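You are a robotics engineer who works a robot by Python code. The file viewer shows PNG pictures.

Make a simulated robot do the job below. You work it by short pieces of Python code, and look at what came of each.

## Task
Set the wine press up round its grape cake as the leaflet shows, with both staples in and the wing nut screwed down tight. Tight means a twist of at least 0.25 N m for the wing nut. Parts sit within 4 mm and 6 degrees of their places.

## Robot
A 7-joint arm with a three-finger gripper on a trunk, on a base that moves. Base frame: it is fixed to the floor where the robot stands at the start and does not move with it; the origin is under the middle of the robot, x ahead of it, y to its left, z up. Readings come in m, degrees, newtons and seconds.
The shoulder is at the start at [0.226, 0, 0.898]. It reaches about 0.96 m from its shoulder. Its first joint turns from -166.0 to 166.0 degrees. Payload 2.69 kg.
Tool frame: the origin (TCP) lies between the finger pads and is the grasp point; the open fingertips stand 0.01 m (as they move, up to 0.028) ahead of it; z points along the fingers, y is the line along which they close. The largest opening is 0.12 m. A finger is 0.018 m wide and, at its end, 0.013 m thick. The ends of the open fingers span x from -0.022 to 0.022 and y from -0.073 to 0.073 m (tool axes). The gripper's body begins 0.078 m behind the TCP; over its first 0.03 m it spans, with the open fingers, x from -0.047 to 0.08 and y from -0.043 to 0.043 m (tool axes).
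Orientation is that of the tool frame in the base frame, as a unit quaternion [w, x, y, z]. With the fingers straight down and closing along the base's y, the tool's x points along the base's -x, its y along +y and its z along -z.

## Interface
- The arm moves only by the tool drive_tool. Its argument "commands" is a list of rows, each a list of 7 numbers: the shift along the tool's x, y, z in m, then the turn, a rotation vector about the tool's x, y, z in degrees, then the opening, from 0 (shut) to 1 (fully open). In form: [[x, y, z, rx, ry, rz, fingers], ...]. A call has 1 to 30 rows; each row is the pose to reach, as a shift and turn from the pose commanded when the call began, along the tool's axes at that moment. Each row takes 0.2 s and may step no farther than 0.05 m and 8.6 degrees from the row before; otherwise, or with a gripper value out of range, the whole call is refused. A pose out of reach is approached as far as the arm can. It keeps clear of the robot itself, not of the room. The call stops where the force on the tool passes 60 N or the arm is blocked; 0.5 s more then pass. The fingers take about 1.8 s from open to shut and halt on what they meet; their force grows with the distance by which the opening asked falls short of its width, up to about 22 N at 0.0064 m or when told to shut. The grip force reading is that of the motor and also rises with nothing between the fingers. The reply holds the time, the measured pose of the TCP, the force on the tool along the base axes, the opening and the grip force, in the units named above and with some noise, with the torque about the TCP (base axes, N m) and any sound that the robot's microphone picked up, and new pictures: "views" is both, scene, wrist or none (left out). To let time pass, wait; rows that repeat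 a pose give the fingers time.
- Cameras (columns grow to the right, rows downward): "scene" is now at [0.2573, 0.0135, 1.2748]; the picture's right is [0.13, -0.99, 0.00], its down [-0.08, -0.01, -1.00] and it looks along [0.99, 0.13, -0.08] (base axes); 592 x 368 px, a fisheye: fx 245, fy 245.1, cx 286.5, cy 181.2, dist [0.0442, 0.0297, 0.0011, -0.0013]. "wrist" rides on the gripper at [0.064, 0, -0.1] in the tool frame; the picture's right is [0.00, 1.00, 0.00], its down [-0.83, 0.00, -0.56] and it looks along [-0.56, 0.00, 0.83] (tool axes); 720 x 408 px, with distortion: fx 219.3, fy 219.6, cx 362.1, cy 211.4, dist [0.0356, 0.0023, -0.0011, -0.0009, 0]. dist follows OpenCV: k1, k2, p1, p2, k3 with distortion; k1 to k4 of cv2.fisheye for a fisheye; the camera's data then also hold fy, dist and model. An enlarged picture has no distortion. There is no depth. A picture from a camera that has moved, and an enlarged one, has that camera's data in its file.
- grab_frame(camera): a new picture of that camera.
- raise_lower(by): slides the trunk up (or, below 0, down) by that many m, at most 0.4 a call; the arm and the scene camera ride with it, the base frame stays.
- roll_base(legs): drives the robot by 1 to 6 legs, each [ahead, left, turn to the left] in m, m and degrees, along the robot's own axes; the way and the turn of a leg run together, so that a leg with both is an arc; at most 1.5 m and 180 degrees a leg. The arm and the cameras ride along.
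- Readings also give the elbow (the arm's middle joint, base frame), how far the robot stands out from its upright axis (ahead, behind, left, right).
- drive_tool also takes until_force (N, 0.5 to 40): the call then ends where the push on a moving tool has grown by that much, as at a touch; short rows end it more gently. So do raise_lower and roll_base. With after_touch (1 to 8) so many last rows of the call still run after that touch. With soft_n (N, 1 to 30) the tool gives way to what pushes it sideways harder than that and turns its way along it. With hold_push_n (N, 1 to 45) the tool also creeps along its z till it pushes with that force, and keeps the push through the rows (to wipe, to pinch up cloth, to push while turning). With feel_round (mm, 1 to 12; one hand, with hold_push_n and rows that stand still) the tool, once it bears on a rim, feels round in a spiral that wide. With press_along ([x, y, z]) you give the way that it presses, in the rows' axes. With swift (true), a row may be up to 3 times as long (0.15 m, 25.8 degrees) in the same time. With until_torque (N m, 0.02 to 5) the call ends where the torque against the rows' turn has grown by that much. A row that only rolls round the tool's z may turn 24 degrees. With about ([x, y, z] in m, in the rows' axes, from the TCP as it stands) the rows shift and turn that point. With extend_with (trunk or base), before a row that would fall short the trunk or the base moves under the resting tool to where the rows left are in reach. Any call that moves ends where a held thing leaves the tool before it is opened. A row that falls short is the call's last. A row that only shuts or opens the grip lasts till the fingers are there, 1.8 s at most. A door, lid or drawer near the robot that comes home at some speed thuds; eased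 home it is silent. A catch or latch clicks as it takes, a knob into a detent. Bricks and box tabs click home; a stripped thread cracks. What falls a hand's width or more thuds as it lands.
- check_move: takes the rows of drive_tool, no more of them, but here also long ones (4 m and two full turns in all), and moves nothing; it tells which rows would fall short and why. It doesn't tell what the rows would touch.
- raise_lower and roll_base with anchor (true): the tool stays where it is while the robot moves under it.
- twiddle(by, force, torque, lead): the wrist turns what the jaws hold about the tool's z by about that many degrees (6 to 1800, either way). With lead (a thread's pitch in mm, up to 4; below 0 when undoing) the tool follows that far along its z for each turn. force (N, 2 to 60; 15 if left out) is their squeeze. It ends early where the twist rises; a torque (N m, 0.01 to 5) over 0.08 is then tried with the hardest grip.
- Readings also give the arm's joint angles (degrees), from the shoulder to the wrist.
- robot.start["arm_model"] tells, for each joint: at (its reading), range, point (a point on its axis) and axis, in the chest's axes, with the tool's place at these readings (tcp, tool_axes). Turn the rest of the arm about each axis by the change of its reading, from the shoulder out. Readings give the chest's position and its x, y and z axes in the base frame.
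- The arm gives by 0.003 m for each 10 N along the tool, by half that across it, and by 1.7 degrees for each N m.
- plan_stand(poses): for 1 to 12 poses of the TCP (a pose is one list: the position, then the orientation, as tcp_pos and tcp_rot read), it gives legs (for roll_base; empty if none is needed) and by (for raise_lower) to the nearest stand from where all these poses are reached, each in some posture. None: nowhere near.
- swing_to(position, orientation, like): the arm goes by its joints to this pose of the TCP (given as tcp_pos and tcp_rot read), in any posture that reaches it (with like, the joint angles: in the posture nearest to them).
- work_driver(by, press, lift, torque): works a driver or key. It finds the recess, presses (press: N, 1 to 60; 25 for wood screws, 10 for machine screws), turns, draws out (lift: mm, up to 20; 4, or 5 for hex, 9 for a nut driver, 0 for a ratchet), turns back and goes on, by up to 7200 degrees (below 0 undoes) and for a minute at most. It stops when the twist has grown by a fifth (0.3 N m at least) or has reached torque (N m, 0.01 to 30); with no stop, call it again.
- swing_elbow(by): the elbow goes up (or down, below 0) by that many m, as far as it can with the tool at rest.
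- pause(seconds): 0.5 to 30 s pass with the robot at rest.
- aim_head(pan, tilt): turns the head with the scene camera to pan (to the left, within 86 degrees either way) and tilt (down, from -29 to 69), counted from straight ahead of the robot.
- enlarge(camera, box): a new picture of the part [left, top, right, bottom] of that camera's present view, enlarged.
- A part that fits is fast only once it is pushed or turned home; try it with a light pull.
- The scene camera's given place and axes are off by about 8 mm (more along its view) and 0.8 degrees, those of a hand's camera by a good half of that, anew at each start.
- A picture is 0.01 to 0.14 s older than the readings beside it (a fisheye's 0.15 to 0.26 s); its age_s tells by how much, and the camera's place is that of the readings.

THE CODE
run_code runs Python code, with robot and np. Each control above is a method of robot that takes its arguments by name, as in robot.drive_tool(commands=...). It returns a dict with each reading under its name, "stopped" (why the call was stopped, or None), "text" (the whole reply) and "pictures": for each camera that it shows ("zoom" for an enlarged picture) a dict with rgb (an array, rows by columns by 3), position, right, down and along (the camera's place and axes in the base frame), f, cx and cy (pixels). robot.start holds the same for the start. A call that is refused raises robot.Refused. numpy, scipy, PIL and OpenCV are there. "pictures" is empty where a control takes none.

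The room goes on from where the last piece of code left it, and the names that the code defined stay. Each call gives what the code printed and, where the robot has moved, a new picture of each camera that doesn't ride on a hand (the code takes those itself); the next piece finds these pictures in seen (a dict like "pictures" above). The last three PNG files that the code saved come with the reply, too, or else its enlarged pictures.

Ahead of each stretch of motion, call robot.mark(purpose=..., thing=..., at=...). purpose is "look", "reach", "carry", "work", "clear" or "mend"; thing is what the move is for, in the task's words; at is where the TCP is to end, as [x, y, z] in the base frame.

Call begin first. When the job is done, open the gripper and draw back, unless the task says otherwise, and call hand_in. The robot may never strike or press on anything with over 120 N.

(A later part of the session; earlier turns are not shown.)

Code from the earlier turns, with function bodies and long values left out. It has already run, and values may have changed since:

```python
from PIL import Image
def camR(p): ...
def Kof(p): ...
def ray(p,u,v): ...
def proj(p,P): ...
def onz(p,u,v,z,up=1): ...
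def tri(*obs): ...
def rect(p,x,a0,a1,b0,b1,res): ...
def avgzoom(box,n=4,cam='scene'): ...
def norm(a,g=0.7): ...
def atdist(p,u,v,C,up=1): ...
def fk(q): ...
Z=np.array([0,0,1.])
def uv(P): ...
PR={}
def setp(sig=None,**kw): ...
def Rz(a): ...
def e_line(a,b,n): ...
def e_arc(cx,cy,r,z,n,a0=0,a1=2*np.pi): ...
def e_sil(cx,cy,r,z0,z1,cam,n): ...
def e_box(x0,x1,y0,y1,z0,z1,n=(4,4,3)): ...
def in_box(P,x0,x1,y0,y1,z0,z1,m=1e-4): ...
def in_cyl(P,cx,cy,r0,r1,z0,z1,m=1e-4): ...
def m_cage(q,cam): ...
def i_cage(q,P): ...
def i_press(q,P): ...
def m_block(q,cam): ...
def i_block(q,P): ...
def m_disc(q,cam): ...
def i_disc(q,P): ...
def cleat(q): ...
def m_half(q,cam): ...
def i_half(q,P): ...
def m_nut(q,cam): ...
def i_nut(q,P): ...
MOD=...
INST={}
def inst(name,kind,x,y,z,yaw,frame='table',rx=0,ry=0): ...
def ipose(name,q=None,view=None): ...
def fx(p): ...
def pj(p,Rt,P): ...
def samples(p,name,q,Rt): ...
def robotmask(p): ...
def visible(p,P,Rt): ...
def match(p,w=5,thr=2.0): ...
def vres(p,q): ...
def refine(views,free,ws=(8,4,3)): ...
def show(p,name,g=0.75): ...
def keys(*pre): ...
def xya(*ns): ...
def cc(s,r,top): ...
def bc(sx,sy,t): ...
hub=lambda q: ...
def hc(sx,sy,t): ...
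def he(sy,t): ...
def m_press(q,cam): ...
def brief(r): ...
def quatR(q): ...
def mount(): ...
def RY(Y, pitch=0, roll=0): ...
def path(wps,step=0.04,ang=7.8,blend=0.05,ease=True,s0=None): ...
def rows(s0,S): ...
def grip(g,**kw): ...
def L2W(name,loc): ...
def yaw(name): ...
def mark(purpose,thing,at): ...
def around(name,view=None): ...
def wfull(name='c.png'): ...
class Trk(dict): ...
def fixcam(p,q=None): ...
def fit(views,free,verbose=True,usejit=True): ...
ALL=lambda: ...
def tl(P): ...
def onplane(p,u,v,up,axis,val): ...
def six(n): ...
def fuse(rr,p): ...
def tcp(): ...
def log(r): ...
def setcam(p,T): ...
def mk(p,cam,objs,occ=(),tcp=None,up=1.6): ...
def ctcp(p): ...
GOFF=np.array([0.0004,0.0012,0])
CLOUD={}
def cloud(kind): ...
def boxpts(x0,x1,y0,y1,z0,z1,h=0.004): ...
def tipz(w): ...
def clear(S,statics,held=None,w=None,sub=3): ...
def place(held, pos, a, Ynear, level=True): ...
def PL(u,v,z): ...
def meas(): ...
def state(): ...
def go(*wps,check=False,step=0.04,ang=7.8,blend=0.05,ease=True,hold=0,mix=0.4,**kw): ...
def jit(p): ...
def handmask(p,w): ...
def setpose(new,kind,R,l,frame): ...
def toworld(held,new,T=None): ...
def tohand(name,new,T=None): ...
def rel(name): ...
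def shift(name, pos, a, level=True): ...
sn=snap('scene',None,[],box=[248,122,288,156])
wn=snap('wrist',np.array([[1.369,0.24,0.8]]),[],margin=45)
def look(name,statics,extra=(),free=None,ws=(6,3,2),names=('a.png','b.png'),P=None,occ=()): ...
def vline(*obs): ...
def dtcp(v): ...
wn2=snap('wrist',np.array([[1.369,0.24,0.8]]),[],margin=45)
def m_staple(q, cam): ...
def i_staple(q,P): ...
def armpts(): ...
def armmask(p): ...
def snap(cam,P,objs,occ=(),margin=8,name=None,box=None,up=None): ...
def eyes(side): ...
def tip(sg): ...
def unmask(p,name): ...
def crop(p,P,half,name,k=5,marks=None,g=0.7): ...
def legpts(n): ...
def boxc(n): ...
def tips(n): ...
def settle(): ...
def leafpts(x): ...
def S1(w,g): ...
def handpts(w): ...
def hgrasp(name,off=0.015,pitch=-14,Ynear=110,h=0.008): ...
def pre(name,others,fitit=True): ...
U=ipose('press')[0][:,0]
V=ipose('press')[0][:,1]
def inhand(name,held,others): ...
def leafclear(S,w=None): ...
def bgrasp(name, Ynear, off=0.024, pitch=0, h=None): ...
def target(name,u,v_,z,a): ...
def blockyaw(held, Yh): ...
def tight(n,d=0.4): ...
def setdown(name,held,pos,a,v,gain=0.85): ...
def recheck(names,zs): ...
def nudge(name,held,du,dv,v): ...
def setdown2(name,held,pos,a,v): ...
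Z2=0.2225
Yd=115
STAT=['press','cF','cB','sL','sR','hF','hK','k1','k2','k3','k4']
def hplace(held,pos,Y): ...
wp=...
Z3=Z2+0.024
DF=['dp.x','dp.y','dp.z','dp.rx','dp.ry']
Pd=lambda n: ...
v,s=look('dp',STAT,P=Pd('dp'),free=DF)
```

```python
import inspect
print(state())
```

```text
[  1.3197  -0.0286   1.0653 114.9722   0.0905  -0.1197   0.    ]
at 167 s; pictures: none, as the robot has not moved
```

```python
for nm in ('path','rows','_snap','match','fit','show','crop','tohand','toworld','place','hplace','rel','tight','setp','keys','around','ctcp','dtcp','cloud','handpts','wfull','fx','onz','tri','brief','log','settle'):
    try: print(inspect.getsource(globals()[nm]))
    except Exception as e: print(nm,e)
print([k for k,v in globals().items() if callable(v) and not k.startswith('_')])
print({k:PR[k] for k in keys('n_')})
```

```text
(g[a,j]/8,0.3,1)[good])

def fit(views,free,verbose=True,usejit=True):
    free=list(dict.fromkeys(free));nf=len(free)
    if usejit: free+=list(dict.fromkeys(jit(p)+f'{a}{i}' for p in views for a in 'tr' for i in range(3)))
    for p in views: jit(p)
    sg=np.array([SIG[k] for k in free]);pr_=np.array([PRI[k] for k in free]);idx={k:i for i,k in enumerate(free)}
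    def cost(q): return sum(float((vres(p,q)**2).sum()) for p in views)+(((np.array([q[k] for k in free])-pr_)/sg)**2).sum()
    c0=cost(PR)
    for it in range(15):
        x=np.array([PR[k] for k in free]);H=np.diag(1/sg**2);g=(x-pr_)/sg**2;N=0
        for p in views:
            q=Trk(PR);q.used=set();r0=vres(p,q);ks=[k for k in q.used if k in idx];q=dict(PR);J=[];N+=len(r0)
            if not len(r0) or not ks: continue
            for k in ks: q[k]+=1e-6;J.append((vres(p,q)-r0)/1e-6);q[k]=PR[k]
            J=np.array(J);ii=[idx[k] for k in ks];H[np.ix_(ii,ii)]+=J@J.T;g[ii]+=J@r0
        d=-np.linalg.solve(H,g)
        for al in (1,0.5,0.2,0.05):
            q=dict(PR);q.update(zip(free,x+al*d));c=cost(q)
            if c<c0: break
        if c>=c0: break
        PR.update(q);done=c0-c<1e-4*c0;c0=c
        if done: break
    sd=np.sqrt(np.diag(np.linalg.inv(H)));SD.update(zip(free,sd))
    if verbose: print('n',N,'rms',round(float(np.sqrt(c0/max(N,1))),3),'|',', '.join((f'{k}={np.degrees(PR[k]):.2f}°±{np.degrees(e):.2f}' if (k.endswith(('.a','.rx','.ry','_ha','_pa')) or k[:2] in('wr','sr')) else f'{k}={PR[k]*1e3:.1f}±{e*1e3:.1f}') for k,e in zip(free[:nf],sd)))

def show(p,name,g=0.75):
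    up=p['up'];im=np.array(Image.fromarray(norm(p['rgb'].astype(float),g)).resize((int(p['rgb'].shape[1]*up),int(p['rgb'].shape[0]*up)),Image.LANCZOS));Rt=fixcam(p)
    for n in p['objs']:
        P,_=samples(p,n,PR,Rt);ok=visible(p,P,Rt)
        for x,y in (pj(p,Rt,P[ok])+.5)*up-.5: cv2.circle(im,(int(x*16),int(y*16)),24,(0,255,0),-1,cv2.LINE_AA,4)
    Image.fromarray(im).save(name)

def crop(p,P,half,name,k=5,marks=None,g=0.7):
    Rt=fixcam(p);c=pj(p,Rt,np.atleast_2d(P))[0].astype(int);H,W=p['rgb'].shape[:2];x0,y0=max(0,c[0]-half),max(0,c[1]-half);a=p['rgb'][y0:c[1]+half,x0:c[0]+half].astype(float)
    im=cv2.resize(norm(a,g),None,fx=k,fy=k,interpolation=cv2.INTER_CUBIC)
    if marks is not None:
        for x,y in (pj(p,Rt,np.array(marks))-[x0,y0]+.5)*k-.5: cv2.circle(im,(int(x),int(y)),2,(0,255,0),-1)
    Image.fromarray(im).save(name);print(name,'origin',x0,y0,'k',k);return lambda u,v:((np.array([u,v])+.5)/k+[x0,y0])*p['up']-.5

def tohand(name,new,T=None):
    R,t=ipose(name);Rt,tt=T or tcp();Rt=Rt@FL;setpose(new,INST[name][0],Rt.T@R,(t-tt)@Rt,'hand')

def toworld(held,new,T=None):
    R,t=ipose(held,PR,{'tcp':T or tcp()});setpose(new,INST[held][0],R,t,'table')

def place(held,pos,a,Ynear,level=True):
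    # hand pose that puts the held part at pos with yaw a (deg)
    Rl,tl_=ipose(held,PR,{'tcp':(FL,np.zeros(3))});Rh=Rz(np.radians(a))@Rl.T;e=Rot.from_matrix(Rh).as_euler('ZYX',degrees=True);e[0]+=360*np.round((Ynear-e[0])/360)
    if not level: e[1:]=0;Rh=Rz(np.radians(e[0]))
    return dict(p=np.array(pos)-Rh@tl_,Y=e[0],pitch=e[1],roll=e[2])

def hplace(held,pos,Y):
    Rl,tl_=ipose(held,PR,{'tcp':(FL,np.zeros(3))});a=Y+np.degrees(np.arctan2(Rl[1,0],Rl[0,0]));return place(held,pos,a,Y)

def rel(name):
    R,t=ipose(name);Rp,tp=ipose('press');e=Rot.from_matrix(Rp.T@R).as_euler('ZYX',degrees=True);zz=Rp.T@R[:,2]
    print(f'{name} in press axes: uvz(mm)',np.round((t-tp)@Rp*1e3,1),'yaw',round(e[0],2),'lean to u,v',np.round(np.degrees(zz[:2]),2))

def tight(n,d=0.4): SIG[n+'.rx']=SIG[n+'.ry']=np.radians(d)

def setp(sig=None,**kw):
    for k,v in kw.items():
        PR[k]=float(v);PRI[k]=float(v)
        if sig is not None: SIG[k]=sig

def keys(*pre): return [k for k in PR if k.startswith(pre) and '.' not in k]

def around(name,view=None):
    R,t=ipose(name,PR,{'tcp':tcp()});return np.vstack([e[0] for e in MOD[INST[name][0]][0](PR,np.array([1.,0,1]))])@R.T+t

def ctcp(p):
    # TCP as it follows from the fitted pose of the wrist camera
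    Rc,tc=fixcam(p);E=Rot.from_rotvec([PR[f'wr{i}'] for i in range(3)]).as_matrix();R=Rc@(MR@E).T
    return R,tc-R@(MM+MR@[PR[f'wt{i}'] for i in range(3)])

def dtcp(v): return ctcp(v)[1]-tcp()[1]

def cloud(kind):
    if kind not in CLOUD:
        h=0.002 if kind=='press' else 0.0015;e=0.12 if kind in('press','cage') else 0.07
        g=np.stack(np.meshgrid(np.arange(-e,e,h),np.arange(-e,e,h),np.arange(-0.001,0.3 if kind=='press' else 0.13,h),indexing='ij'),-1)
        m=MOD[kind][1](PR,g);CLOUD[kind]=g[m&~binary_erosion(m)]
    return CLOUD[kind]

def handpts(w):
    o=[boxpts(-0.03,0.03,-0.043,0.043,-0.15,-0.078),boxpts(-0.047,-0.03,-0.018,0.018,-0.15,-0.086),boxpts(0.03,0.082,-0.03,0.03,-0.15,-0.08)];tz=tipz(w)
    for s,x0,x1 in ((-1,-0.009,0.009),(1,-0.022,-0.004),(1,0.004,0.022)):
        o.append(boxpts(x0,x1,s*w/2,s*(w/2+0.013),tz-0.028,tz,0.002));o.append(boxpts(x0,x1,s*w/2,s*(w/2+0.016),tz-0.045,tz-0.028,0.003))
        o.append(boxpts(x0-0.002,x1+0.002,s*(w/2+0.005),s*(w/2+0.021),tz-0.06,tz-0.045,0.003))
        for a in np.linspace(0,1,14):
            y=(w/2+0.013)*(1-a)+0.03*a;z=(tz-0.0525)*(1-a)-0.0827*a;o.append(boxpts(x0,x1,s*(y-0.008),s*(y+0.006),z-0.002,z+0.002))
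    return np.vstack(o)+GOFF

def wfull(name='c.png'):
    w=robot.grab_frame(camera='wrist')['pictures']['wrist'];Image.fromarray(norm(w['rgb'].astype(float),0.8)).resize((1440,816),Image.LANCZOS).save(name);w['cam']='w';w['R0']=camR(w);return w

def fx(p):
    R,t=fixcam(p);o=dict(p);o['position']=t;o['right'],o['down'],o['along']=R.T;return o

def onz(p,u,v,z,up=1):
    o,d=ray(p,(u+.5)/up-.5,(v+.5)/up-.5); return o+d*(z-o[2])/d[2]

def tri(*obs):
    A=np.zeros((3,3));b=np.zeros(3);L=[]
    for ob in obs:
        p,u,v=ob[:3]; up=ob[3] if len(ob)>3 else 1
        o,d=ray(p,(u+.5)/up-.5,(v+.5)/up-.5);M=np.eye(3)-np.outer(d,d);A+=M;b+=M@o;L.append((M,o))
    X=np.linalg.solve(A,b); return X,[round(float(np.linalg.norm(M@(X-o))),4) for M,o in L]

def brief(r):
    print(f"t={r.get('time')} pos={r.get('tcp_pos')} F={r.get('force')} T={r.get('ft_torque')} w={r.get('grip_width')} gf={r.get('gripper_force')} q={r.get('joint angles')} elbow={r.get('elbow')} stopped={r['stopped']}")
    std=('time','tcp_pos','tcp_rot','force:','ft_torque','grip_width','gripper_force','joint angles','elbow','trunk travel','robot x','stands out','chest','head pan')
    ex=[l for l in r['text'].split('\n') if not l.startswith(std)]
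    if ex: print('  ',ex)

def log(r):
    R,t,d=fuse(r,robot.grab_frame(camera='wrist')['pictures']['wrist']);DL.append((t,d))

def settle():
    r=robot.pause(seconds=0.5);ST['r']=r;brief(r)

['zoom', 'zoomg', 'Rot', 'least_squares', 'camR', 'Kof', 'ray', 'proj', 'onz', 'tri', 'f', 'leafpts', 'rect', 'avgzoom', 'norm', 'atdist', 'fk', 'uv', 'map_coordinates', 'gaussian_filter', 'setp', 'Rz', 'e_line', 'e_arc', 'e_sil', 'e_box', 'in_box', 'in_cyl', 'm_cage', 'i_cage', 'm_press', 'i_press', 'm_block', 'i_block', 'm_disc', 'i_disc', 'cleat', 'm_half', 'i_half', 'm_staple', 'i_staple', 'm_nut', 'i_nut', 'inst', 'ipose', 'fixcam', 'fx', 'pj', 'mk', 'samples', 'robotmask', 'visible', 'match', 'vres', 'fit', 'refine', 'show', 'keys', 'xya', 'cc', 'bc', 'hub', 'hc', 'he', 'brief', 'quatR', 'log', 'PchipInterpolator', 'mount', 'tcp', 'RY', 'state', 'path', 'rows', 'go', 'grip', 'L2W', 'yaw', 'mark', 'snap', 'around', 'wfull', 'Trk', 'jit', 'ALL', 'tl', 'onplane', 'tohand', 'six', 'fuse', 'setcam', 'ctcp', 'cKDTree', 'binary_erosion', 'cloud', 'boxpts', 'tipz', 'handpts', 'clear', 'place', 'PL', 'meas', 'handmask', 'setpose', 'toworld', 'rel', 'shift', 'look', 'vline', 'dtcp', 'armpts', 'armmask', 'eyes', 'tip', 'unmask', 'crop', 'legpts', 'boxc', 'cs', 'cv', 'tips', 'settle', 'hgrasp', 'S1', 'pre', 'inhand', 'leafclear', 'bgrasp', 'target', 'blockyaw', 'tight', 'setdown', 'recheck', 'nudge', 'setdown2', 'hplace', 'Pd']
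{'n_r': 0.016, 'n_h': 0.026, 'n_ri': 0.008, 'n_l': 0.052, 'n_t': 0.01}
at 167 s; pictures: none, as the robot has not moved
```

```python
print({k:round(PR[k],5) for k in keys('p_','d_')})
```

```text
{'p_ro': np.float64(0.11692), 'p_ri': np.float64(0.11074), 'p_zr': np.float64(0.0715), 'p_zf': np.float64(0.05725), 'p_zb': np.float64(0.051), 'p_rc': np.float64(0.06877), 'p_zc': np.float64(0.15747), 'p_rs': np.float64(0.00873), 'p_zs': np.float64(0.29193), 'p_rib': np.float64(0.08581), 'p_ribh': np.float64(0.0059), 'p_ribw': np.float64(3e-05), 'd_r': np.float64(0.04606), 'd_h': np.float64(0.00732), 'd_hr': np.float64(0.02095), 'd_hh': np.float64(0.02339), 'd_ri': np.float64(0.01007), 'p_rt': np.float64(0.06605)}
at 167 s; pictures: none, as the robot has not moved
```

```python
Pn=np.array([[1.369+a,0.240+b,Z+c] for a in(-.03,.03) for b in(-.06,.06) for c in (0,.04)])
s1=snap('scene',Pn,[],margin=4);show(s1,'a.png');print(s1['rgb'].shape,s1['up'])
Ps=np.array([PL(a,b,c) for a in(-.03,.03) for b in(-.03,.03) for c in (.25,.31)])
s2=snap('scene',Ps,[],margin=4);show(s2,'b.png');print(s2['rgb'].shape,s2['up'])
w=wfull('c.png')
```

```text
Traceback (most recent call last):
  File "code91", line 1, in <module>
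    Pn=np.array([[1.369+a,0.240+b,Z+c] for a in(-.03,.03) for b in(-.06,.06) for c in (0,.04)])
ValueError: setting an array element with a sequence. The requested array has an inhomogeneous shape after 2 dimensions. The detected shape was (8, 3) + inhomogeneous part.
at 167 s; pictures: none, as the robot has not moved
```

```python
ZT=0.7818
Pn=np.array([[1.369+a,0.240+b,ZT+c] for a in(-.03,.03) for b in(-.06,.06) for c in (0,.04)])
s1=snap('scene',Pn,[],margin=4);show(s1,'a.png');print(s1['rgb'].shape,s1['up'])
Ps=np.array([PL(a,b,c) for a in(-.03,.03) for b in(-.03,.03) for c in (.25,.31)])
s2=snap('scene',Ps,[],margin=4);show(s2,'b.png');print(s2['rgb'].shape,s2['up'])
w=wfull('c.png')
```

```text
(592, 592, 3) 1.6
(592, 592, 3) 1.6
at 167 s; pictures: a.png, b.png, c.png
```

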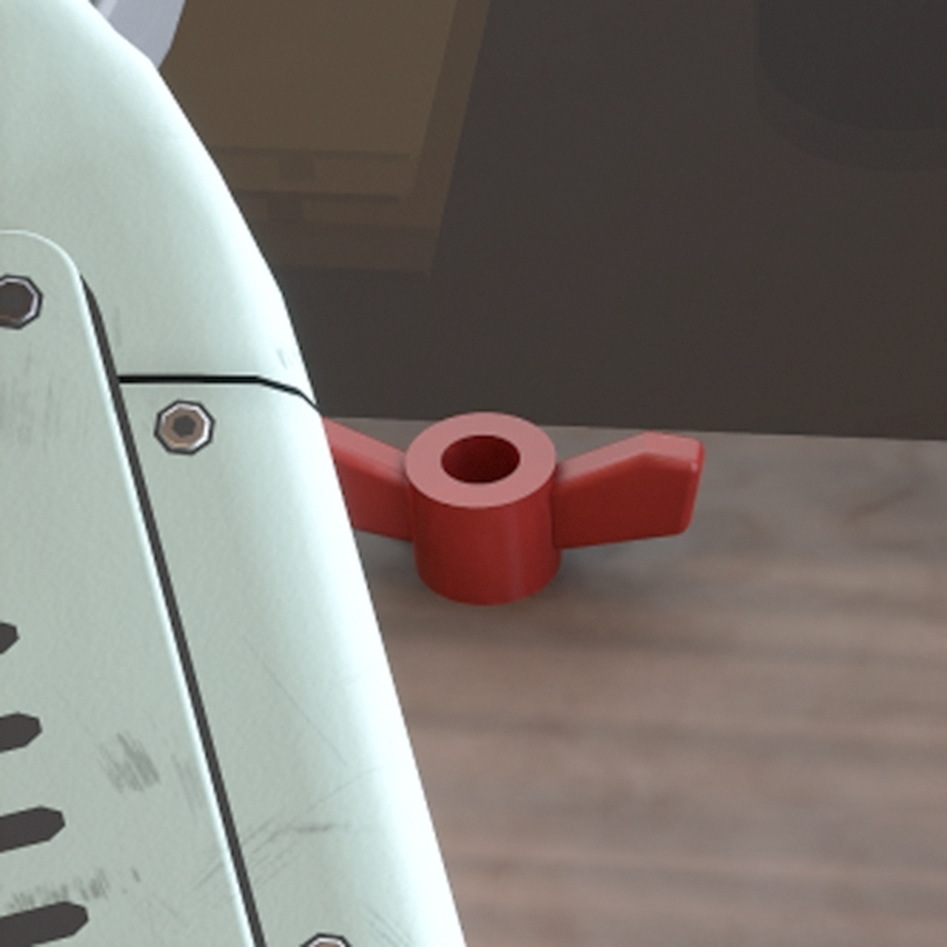

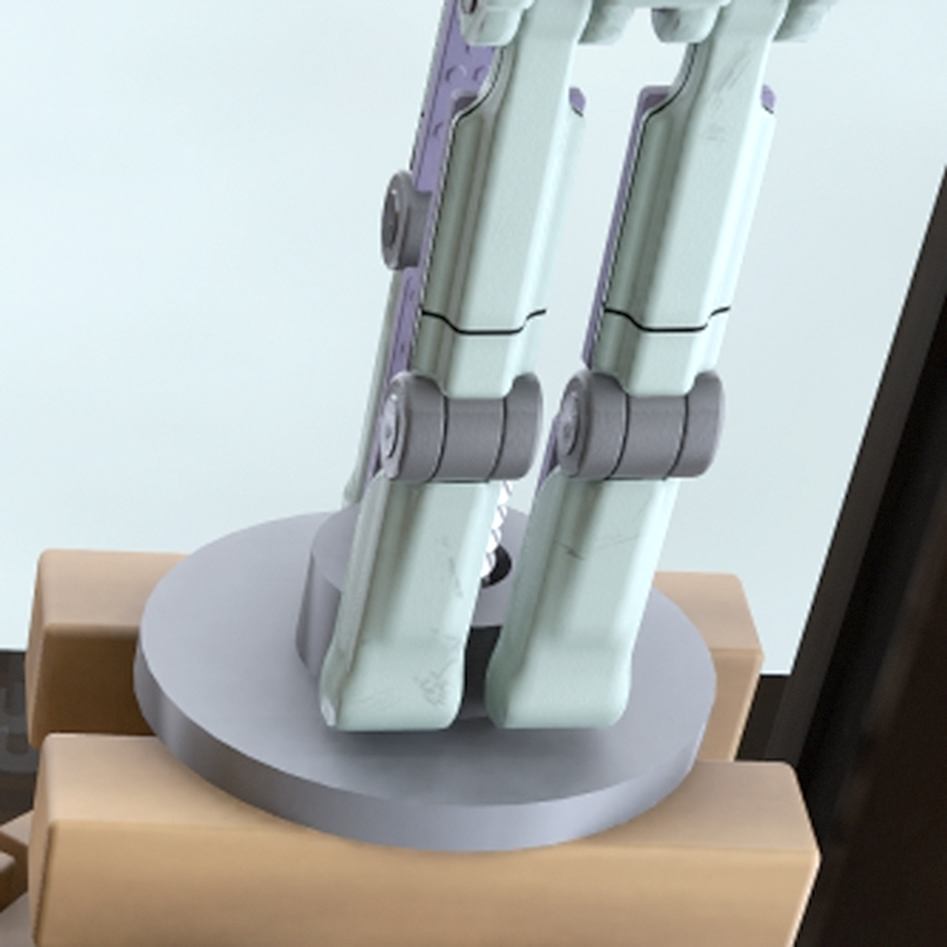

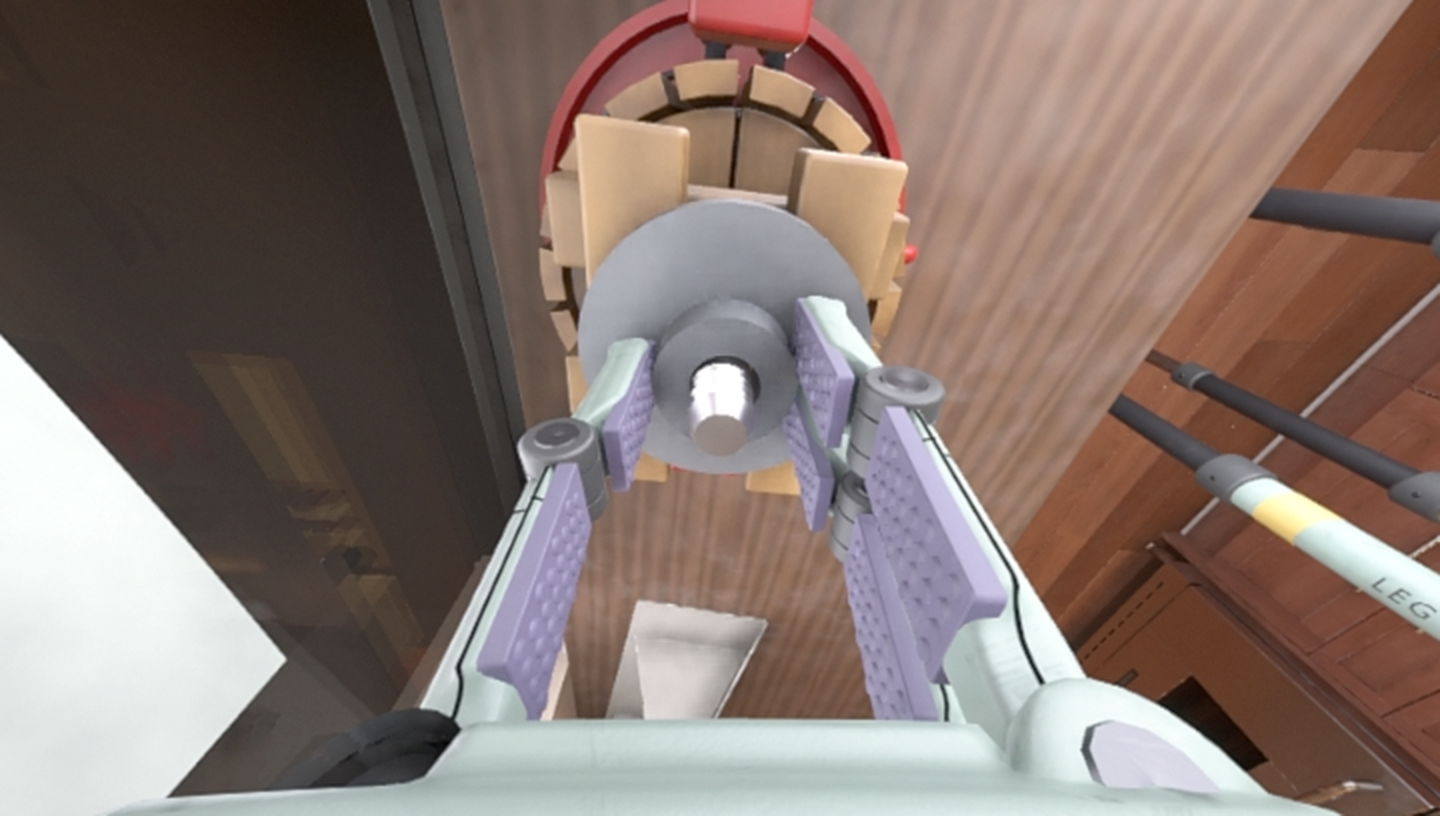

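```python
for nm,fn in (('sn','a.png'),('wn','b.png'),('wn2','c.png')):
    p=globals()[nm];print(nm,p['rgb'].shape,p.get('up'),p.get('objs'),p['position'])
    q=dict(p);q['objs']=[];q.setdefault('up',2);show(q,fn)
```

```text
sn (592, 592, 3) 1.6 [] [ 0.7841 -0.1032  1.3353]
wn (411, 720, 3) 2 [] [ 1.2452 -0.126   1.0967]
wn2 (411, 720, 3) 2 [] [ 1.4426 -0.0511  1.0974]
at 167 s; pictures: a.png, b.png, c.png
```

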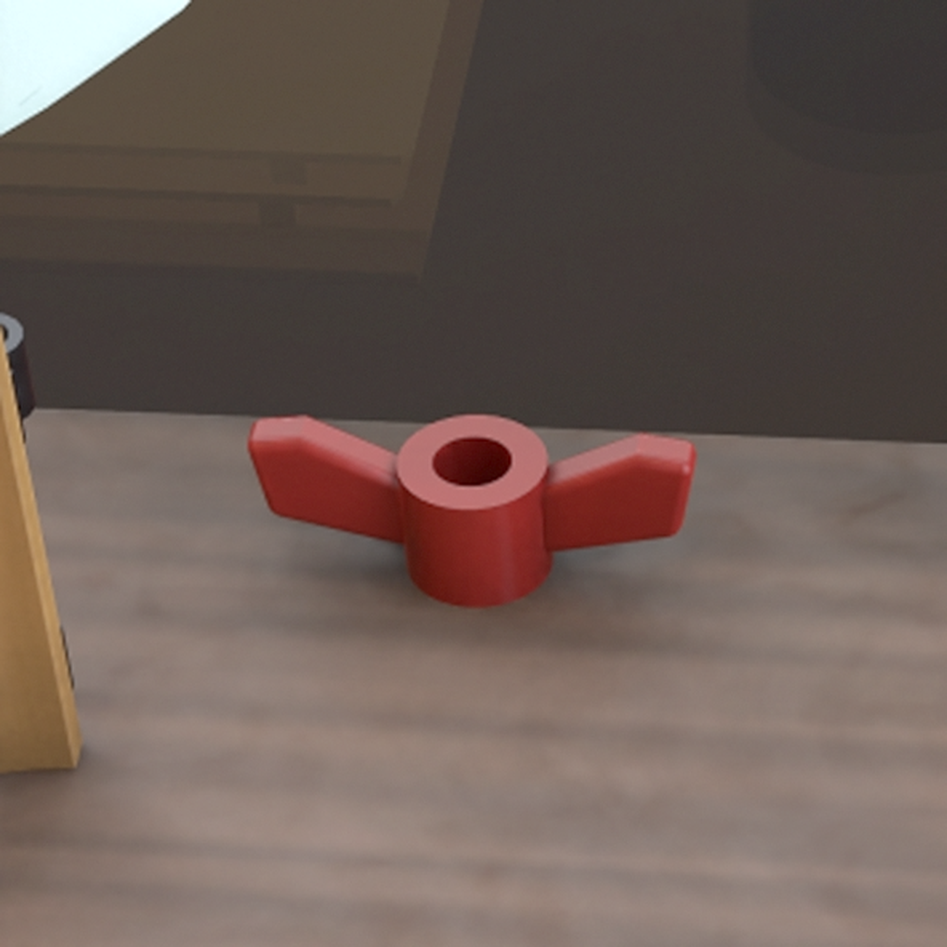

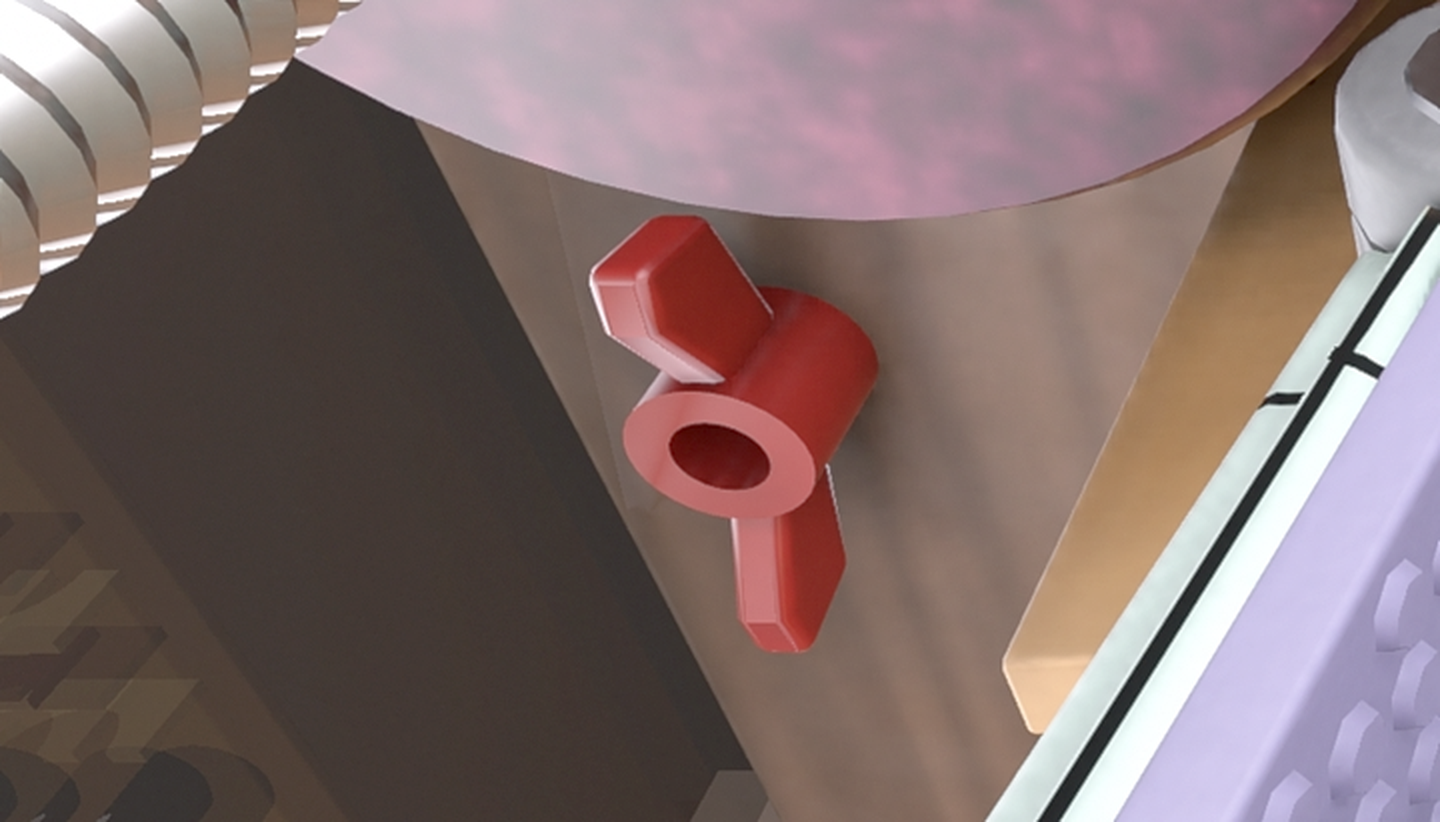

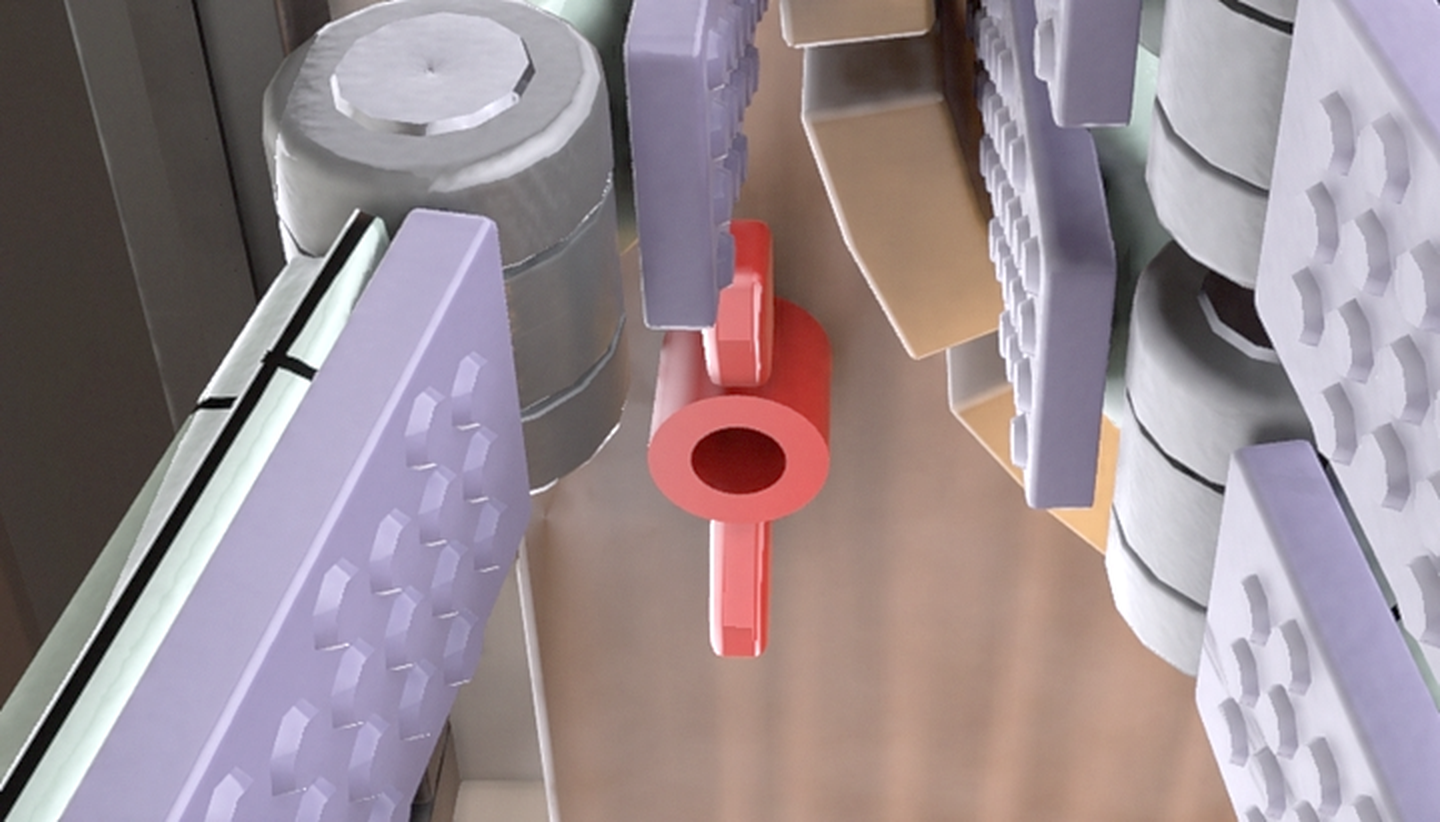

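```python
A,B,C=fx(sn),fx(wn),fx(wn2)
c,e=tri((A,472,461,1.6),(B,720,455,2),(C,739,459,2));print('hub top',c,e)
print(INST['dp'],[PR['dp.'+k] for k in 'xyz'])
def loc(X): return np.round(np.array([(X-c)@U,(X-c)@V,X[2]-ZT])*1e3,1)
for nm,ob in dict(Rtip=((A,694,443,1.6),(B,620,270,2),(C,737,283,2)),Rknee=((A,640,441,1.6),(B,632,338,2),(C,737,340,2)),Lknee=((A,303,424,1.6),(B,762,624,2),(C,740,627,2)),Ltip=((A,251,428,1.6),(B,779,652,2),(C,740,656,2))).items():
    X,e=tri(*ob);print(nm,loc(X),e)
# wing outline on the front face
def onpl(p,u,v,up,P0,n):
    o,d=ray(p,(u+.5)/up-.5,(v+.5)/up-.5);return o+d*((P0-o)@n)/(d@n)
for uv_ in ((548,552),(682,534),(695,462),(640,455),(548,490),(270,514),(402,543)):
    print(uv_,loc(onpl(A,*uv_,1.6,c-0.0055*U,U)))
```

```text
hub top [1.3637 0.2397 0.8115] [0.0006, 0.0004, 0.0006]
('disc', 'table') [np.float64(1.3188571246553606), np.float64(-0.028590513912036358), np.float64(0.2462255680309885)]
Rtip [ -1.1 -53.6  37.2] [0.0012, 0.0019, 0.0009]
Rknee [ -0.9 -40.5  38.7] [0.0007, 0.0006, 0.0006]
Lknee [-0.2 39.9 38.5] [0.0007, 0.0006, 0.0007]
Ltip [ 0.6 52.4 35.9] [0.0005, 0.0002, 0.0003]
(548, 552) [ -5.5 -18.3   7.2]
(682, 534) [ -5.5 -51.   14.8]
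(695, 462) [ -5.5 -54.5  36.6]
(640, 455) [ -5.5 -41.5  37.8]
(548, 490) [ -5.5 -19.2  26.1]
(270, 514) [-5.5 48.8 14.6]
(402, 543) [-5.5 17.2  7.7]
at 167 s; pictures: none, as the robot has not moved
```

```python
setp(0.003,n_r=0.0172,n_h=0.030,n_ri=0.009,n_l=0.054,n_t=0.011,n_z0=0.007,n_x1=0.051,n_z1=0.0145,n_z2=0.037,n_x3=0.040,n_z3=0.039,n_z4=0.027)
def wingpoly(q): return [(q['n_r'],q['n_z0']),(q['n_x1'],q['n_z1']),(q['n_l'],q['n_z2']),(q['n_x3'],q['n_z3']),(q['n_r'],q['n_z4'])]
def m_nut(q,cam):
    o=[e_arc(0,0,q['n_r'],0,30),e_arc(0,0,q['n_r'],q['n_h'],36),e_arc(0,0,q['n_ri'],q['n_h'],24)]+e_sil(0,0,q['n_r'],0,q['n_h'],cam,4)
    W=wingpoly(q)
    for s in (-1,1):
        for y in (-q['n_t']/2,q['n_t']/2):
            for (a,b),n in zip(zip(W[:-1],W[1:]),(5,3,2,4)): o.append(e_line([s*a[0],y,a[1]],[s*b[0],y,b[1]],n))
    return o
def i_nut(q,P):
    W=np.array(wingpoly(q));W[[0,-1],0]-=0.002;x=abs(P[...,0]);z=P[...,2];m=abs(P[...,1])<q['n_t']/2
    for a,b in zip(W,np.roll(W,-1,0)): m&=((b[0]-a[0])*(z-a[1])-(b[1]-a[1])*(x-a[0]))>0
    return in_cyl(P,0,0,q['n_ri'],q['n_r'],0,q['n_h'])|m
MOD['nut']=(m_nut,i_nut);CLOUD.pop('nut',None)
inst('nt','nut',c[0],c[1],0,109.2)
for p in (sn,wn,wn2): p['objs']=['nt'];p['occ']=[]
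wn2m=wn2['mask'];wn2['mask']=[[(0,0),(738,0),(738,290),(720,332),(0,332)]]
refine([sn,wn,wn2],xya('nt')+keys('n_'),ws=(6,4,2))
show(sn,'a.png');show(wn,'b.png');show(wn2,'c.png');rel('nt')
```

```text
n 335 rms 0.222 | nt.x=1363.4±0.9, nt.y=239.6±0.9, nt.a=108.77°±0.20, n_r=18.0±0.1, n_h=29.9±0.2, n_ri=9.4±0.1, n_l=54.0±0.6, n_t=9.3±0.3, n_z0=7.2±0.6, n_x1=49.6±0.6, n_z1=14.7±0.7, n_z2=37.3±0.8, n_x3=40.2±1.2, n_z3=37.4±0.5, n_z4=26.3±0.7
nt in press axes: uvz(mm) [128.8 237.7   0. ] yaw 89.57 lean to u,v [0. 0.]
at 167 s; pictures: a.png, b.png, c.png
```

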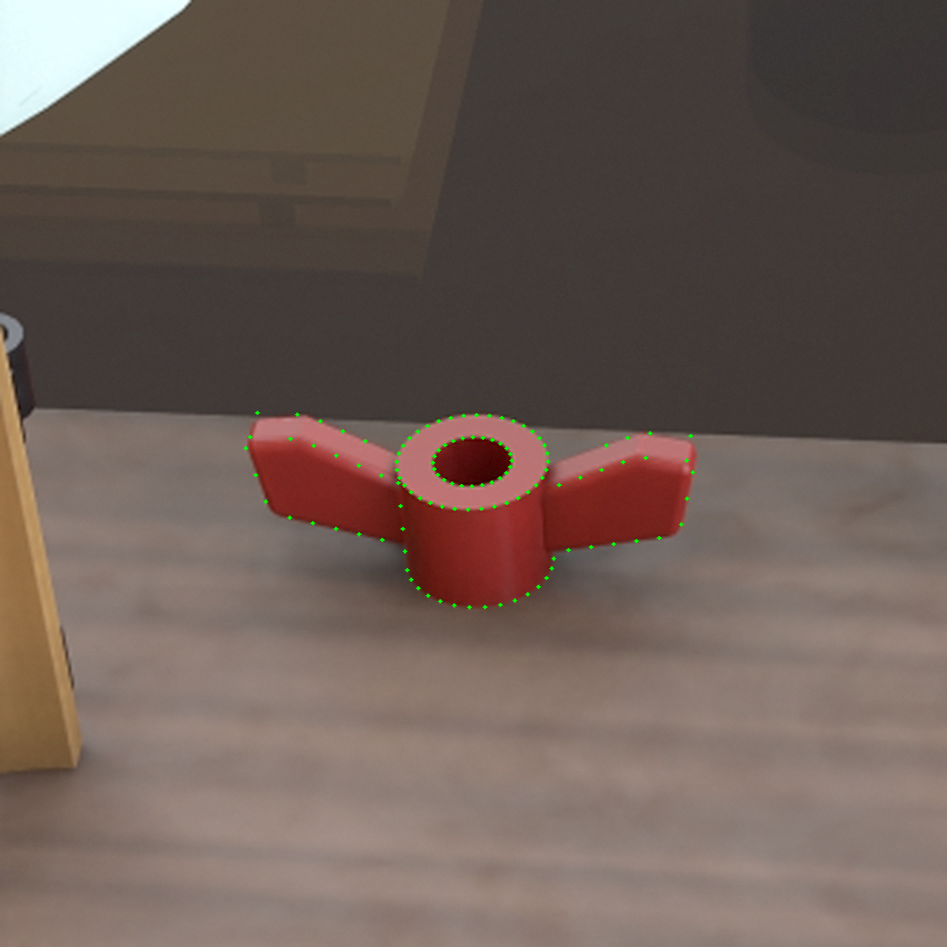

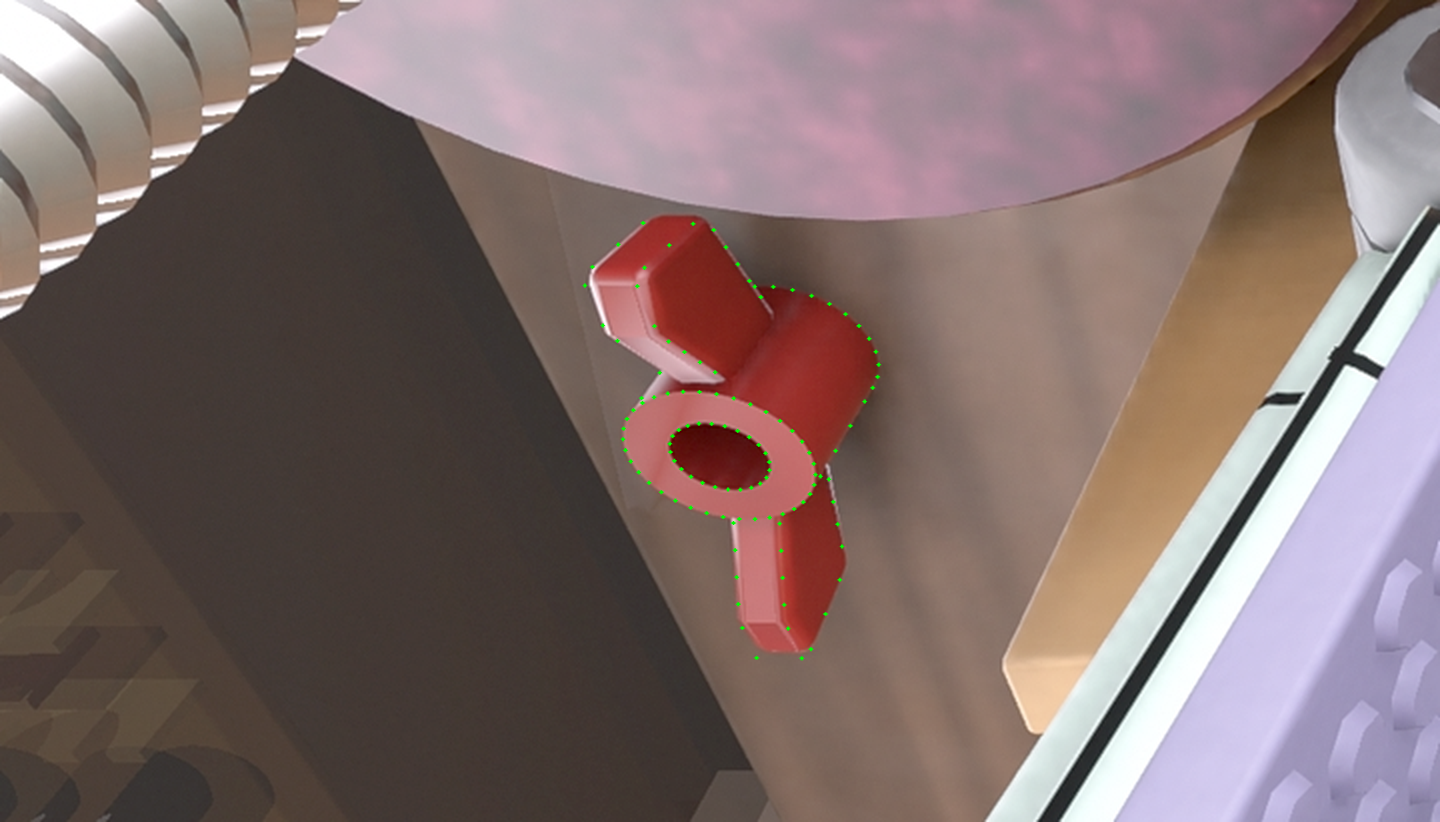

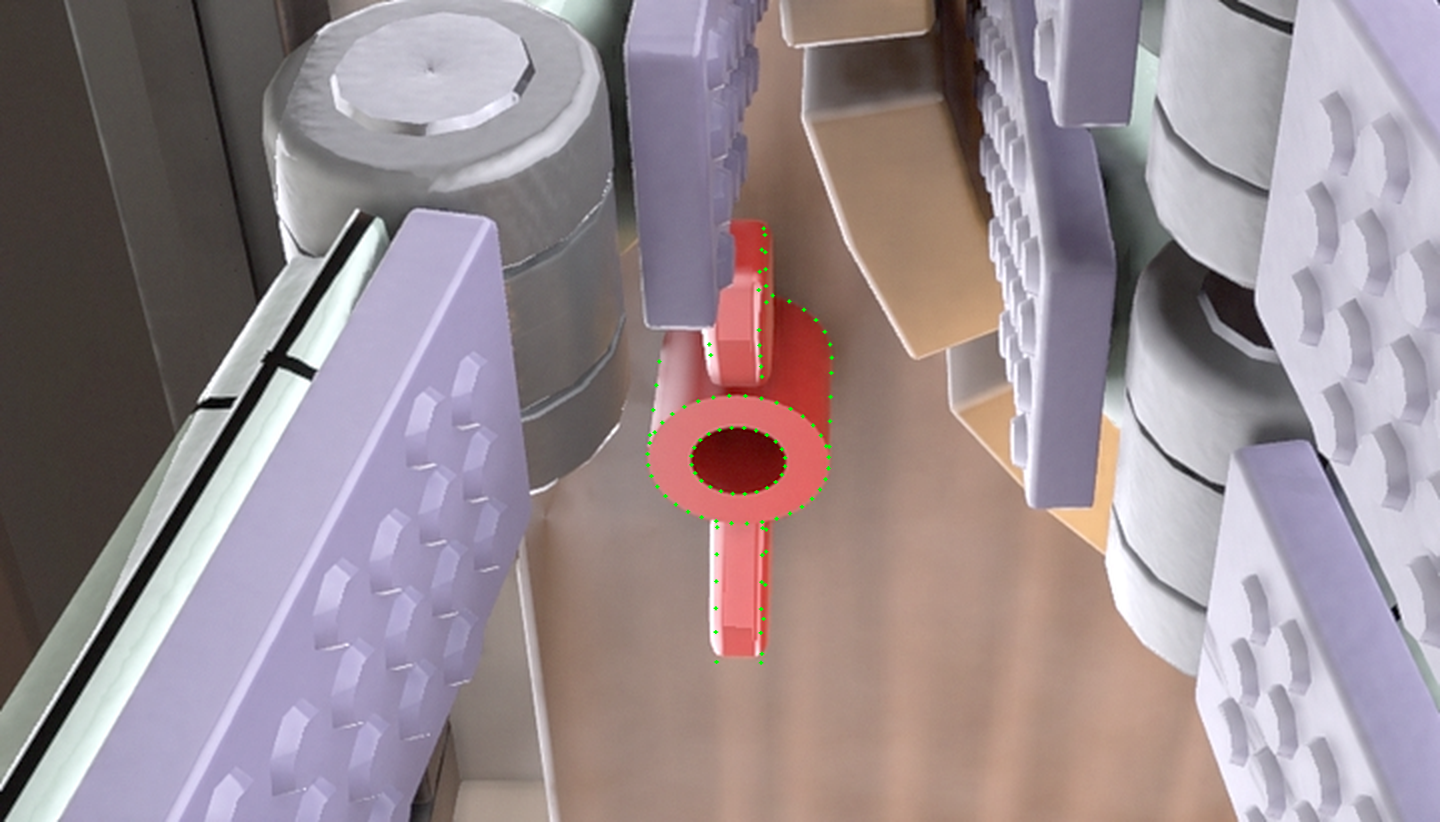

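```python
setp(n_t=0.011);CLOUD.pop('nut',None)
am=robot.start['arm_model'];print([j['range'] for j in am['joints']] if isinstance(am,dict) and 'joints' in am else am)
for a in (130,138,145,160,-200,-208,-215,-230):
    print(a,robot.check_move(commands=[[0,0,-0.03,0,0,a*k/10,0] for k in range(1,11)])['text'])
N0=L2W('nt',[0,0,0]);print(N0,yaw('nt'))
for Yg in (126.8,306.8):
    pg=N0+[0,0,0.008+0.0273]-RY(Yg,0,0)@GOFF;print(pg)
    try:
        S=go(dict(d=[0,0,0.055],b=0.012,g=0.45),dict(p=PL(0.035,0.085,0.34),Y=115+(Yg-115)*0.2,b=0.05),dict(p=pg+[0,0,0.22],Y=115+(Yg-115)*0.7,pitch=0,roll=0,b=0.08),dict(p=pg+[0,0,0.055],Y=Yg,g=0.5),check=True)
        clear(S,STAT+['dp','nt'],w=0.054)
    except Exception as e: print(e)
Image.fromarray(robot.grab_frame(camera='scene')['pictures']['scene']['rgb']).resize((1480,920),Image.LANCZOS).save('a.png')
```

```text
{'at': [5.04, 115.26, 47.98, 110.15, 47.8, 114.92, 45.23], 'range': [[-164.0, 164.0], [-66.0, 124.0], [-147.0, 147.0], [2.0, 147.0], [-164.0, 164.0], [-115.0, 115.0], [-172.0, 172.0]], 'point': [[0.1, 0.0, 0.1], [0.1, 0.0, 0.0], [0.1973, -0.0086, 0.0461], [0.412, -0.0538, 0.175], [0.364, -0.1393, 0.245], [0.2076, -0.2969, 0.3482], [0.2076, -0.2969, 0.2782]], 'axis': [[0.0, 0.0, -1.0], [-0.0878, -0.9961, 0.0], [0.9009, -0.0794, 0.4268], [0.257, -0.6947, -0.6718], [-0.6387, -0.6438, 0.4214], [0.71, -0.7042, 0.0001], [0.0, -0.0001, -1.0]], 'slides': [False, False, False, False, False, False, False], 'tcp': [0.2076, -0.2969, 0.1128], 'tool_axes': [[-1.0, 0.0, 0.0], [0.0, 1.0, -0.0001], [0.0, -0.0001, -1.0]]}
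130 every row is in reach
138 every row is in reach
145 would fall short: row 10 (row 10: joint 6, 7 at its end (1 is at the shoulder); short by 0.002 m and 7.0 degrees; another posture of the arm reaches the last pose; with extend_with the robot looks for a place from which the rows are in reach)
160 would fall short: row 9, 10 (row 9: joint 6, 7 at its end (1 is at the shoulder); short by 0.001 m and 6.0 degrees; another posture of the arm reaches the last pose; with extend_with the robot looks for a place from which the rows are in reach)
-200 every row is in reach
-208 every row is in reach
-215 every row is in reach
-230 would fall short: row 10 (row 10: joint 2, 7 at its end (1 is at the shoulder); short by 0.002 m and 17.0 degrees; another posture of the arm reaches the last pose; with extend_with the robot looks for a place from which the rows are in reach)
[1.3634 0.2396 0.7818] 108.7691020276582
[1.3641 0.2407 0.8171]
17 every row is in reach
press hand [16, 16, 16, 16, 20, 21, 27, 50, 50, 50, 50, 50, 50, 50, 50, 50, 50, 50]
k1 hand [36, 42, 50, 50, 50, 50, 50, 50, 50, 50, 50, 50, 50, 50, 50, 50, 50, 50]
k2 hand [36, 42, 50, 50, 50, 50, 50, 50, 50, 50, 50, 50, 50, 50, 50, 50, 50, 50]
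k3 hand [12, 19, 31, 44, 50, 50, 50, 50, 50, 50, 50, 50, 50, 50, 50, 50, 50, 50]
k4 hand [12, 18, 31, 44, 50, 50, 50, 50, 50, 50, 50, 50, 50, 50, 50, 50, 50, 50]
dp hand [3, 5, 8, 20, 33, 42, 43, 50, 50, 50, 50, 50, 50, 50, 50, 50, 50, 50]
nt hand [50, 50, 50, 50, 50, 50, 50, 50, 50, 50, 50, 50, 50, 50, 50, 49, 34, 31]
[1.3627 0.2386 0.8171]
30 every row is in reach
press hand [16, 16, 16, 16, 21, 21, 21, 21, 24, 35, 50, 50, 50, 50, 50, 50, 50, 50, 50, 50, 50, 50, 50, 50, 50, 50, 50, 50, 50, 50, 50]
k1 hand [36, 43, 50, 50, 50, 50, 50, 50, 50, 50, 50, 50, 50, 50, 50, 50, 50, 50, 50, 50, 50, 50, 50, 50, 50, 50, 50, 50, 50, 50, 50]
k2 hand [36, 43, 50, 50, 50, 50, 50, 50, 50, 50, 50, 50, 50, 50, 50, 50, 50, 50, 50, 50, 50, 50, 50, 50, 50, 50, 50, 50, 50, 50, 50]
k3 hand [12, 19, 32, 46, 50, 50, 50, 50, 50, 50, 50, 50, 50, 50, 50, 50, 50, 50, 50, 50, 50, 50, 50, 50, 50, 50, 50, 50, 50, 50, 50]
k4 hand [12, 19, 32, 45, 50, 50, 50, 50, 50, 50, 50, 50, 50, 50, 50, 50, 50, 50, 50, 50, 50, 50, 50, 50, 50, 50, 50, 50, 50, 50, 50]
dp hand [3, 5, 9, 21, 34, 42, 42, 42, 42, 44, 50, 50, 50, 50, 50, 50, 50, 50, 50, 50, 50, 50, 50, 50, 50, 50, 50, 50, 50, 50, 50]
nt hand [50, 50, 50, 50, 50, 50, 50, 50, 50, 50, 50, 50, 50, 50, 50, 50, 50, 50, 50, 50, 50, 50, 50, 50, 50, 50, 50, 50, 42, 33, 31]
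at 167 s; pictures: scene, a.png
```

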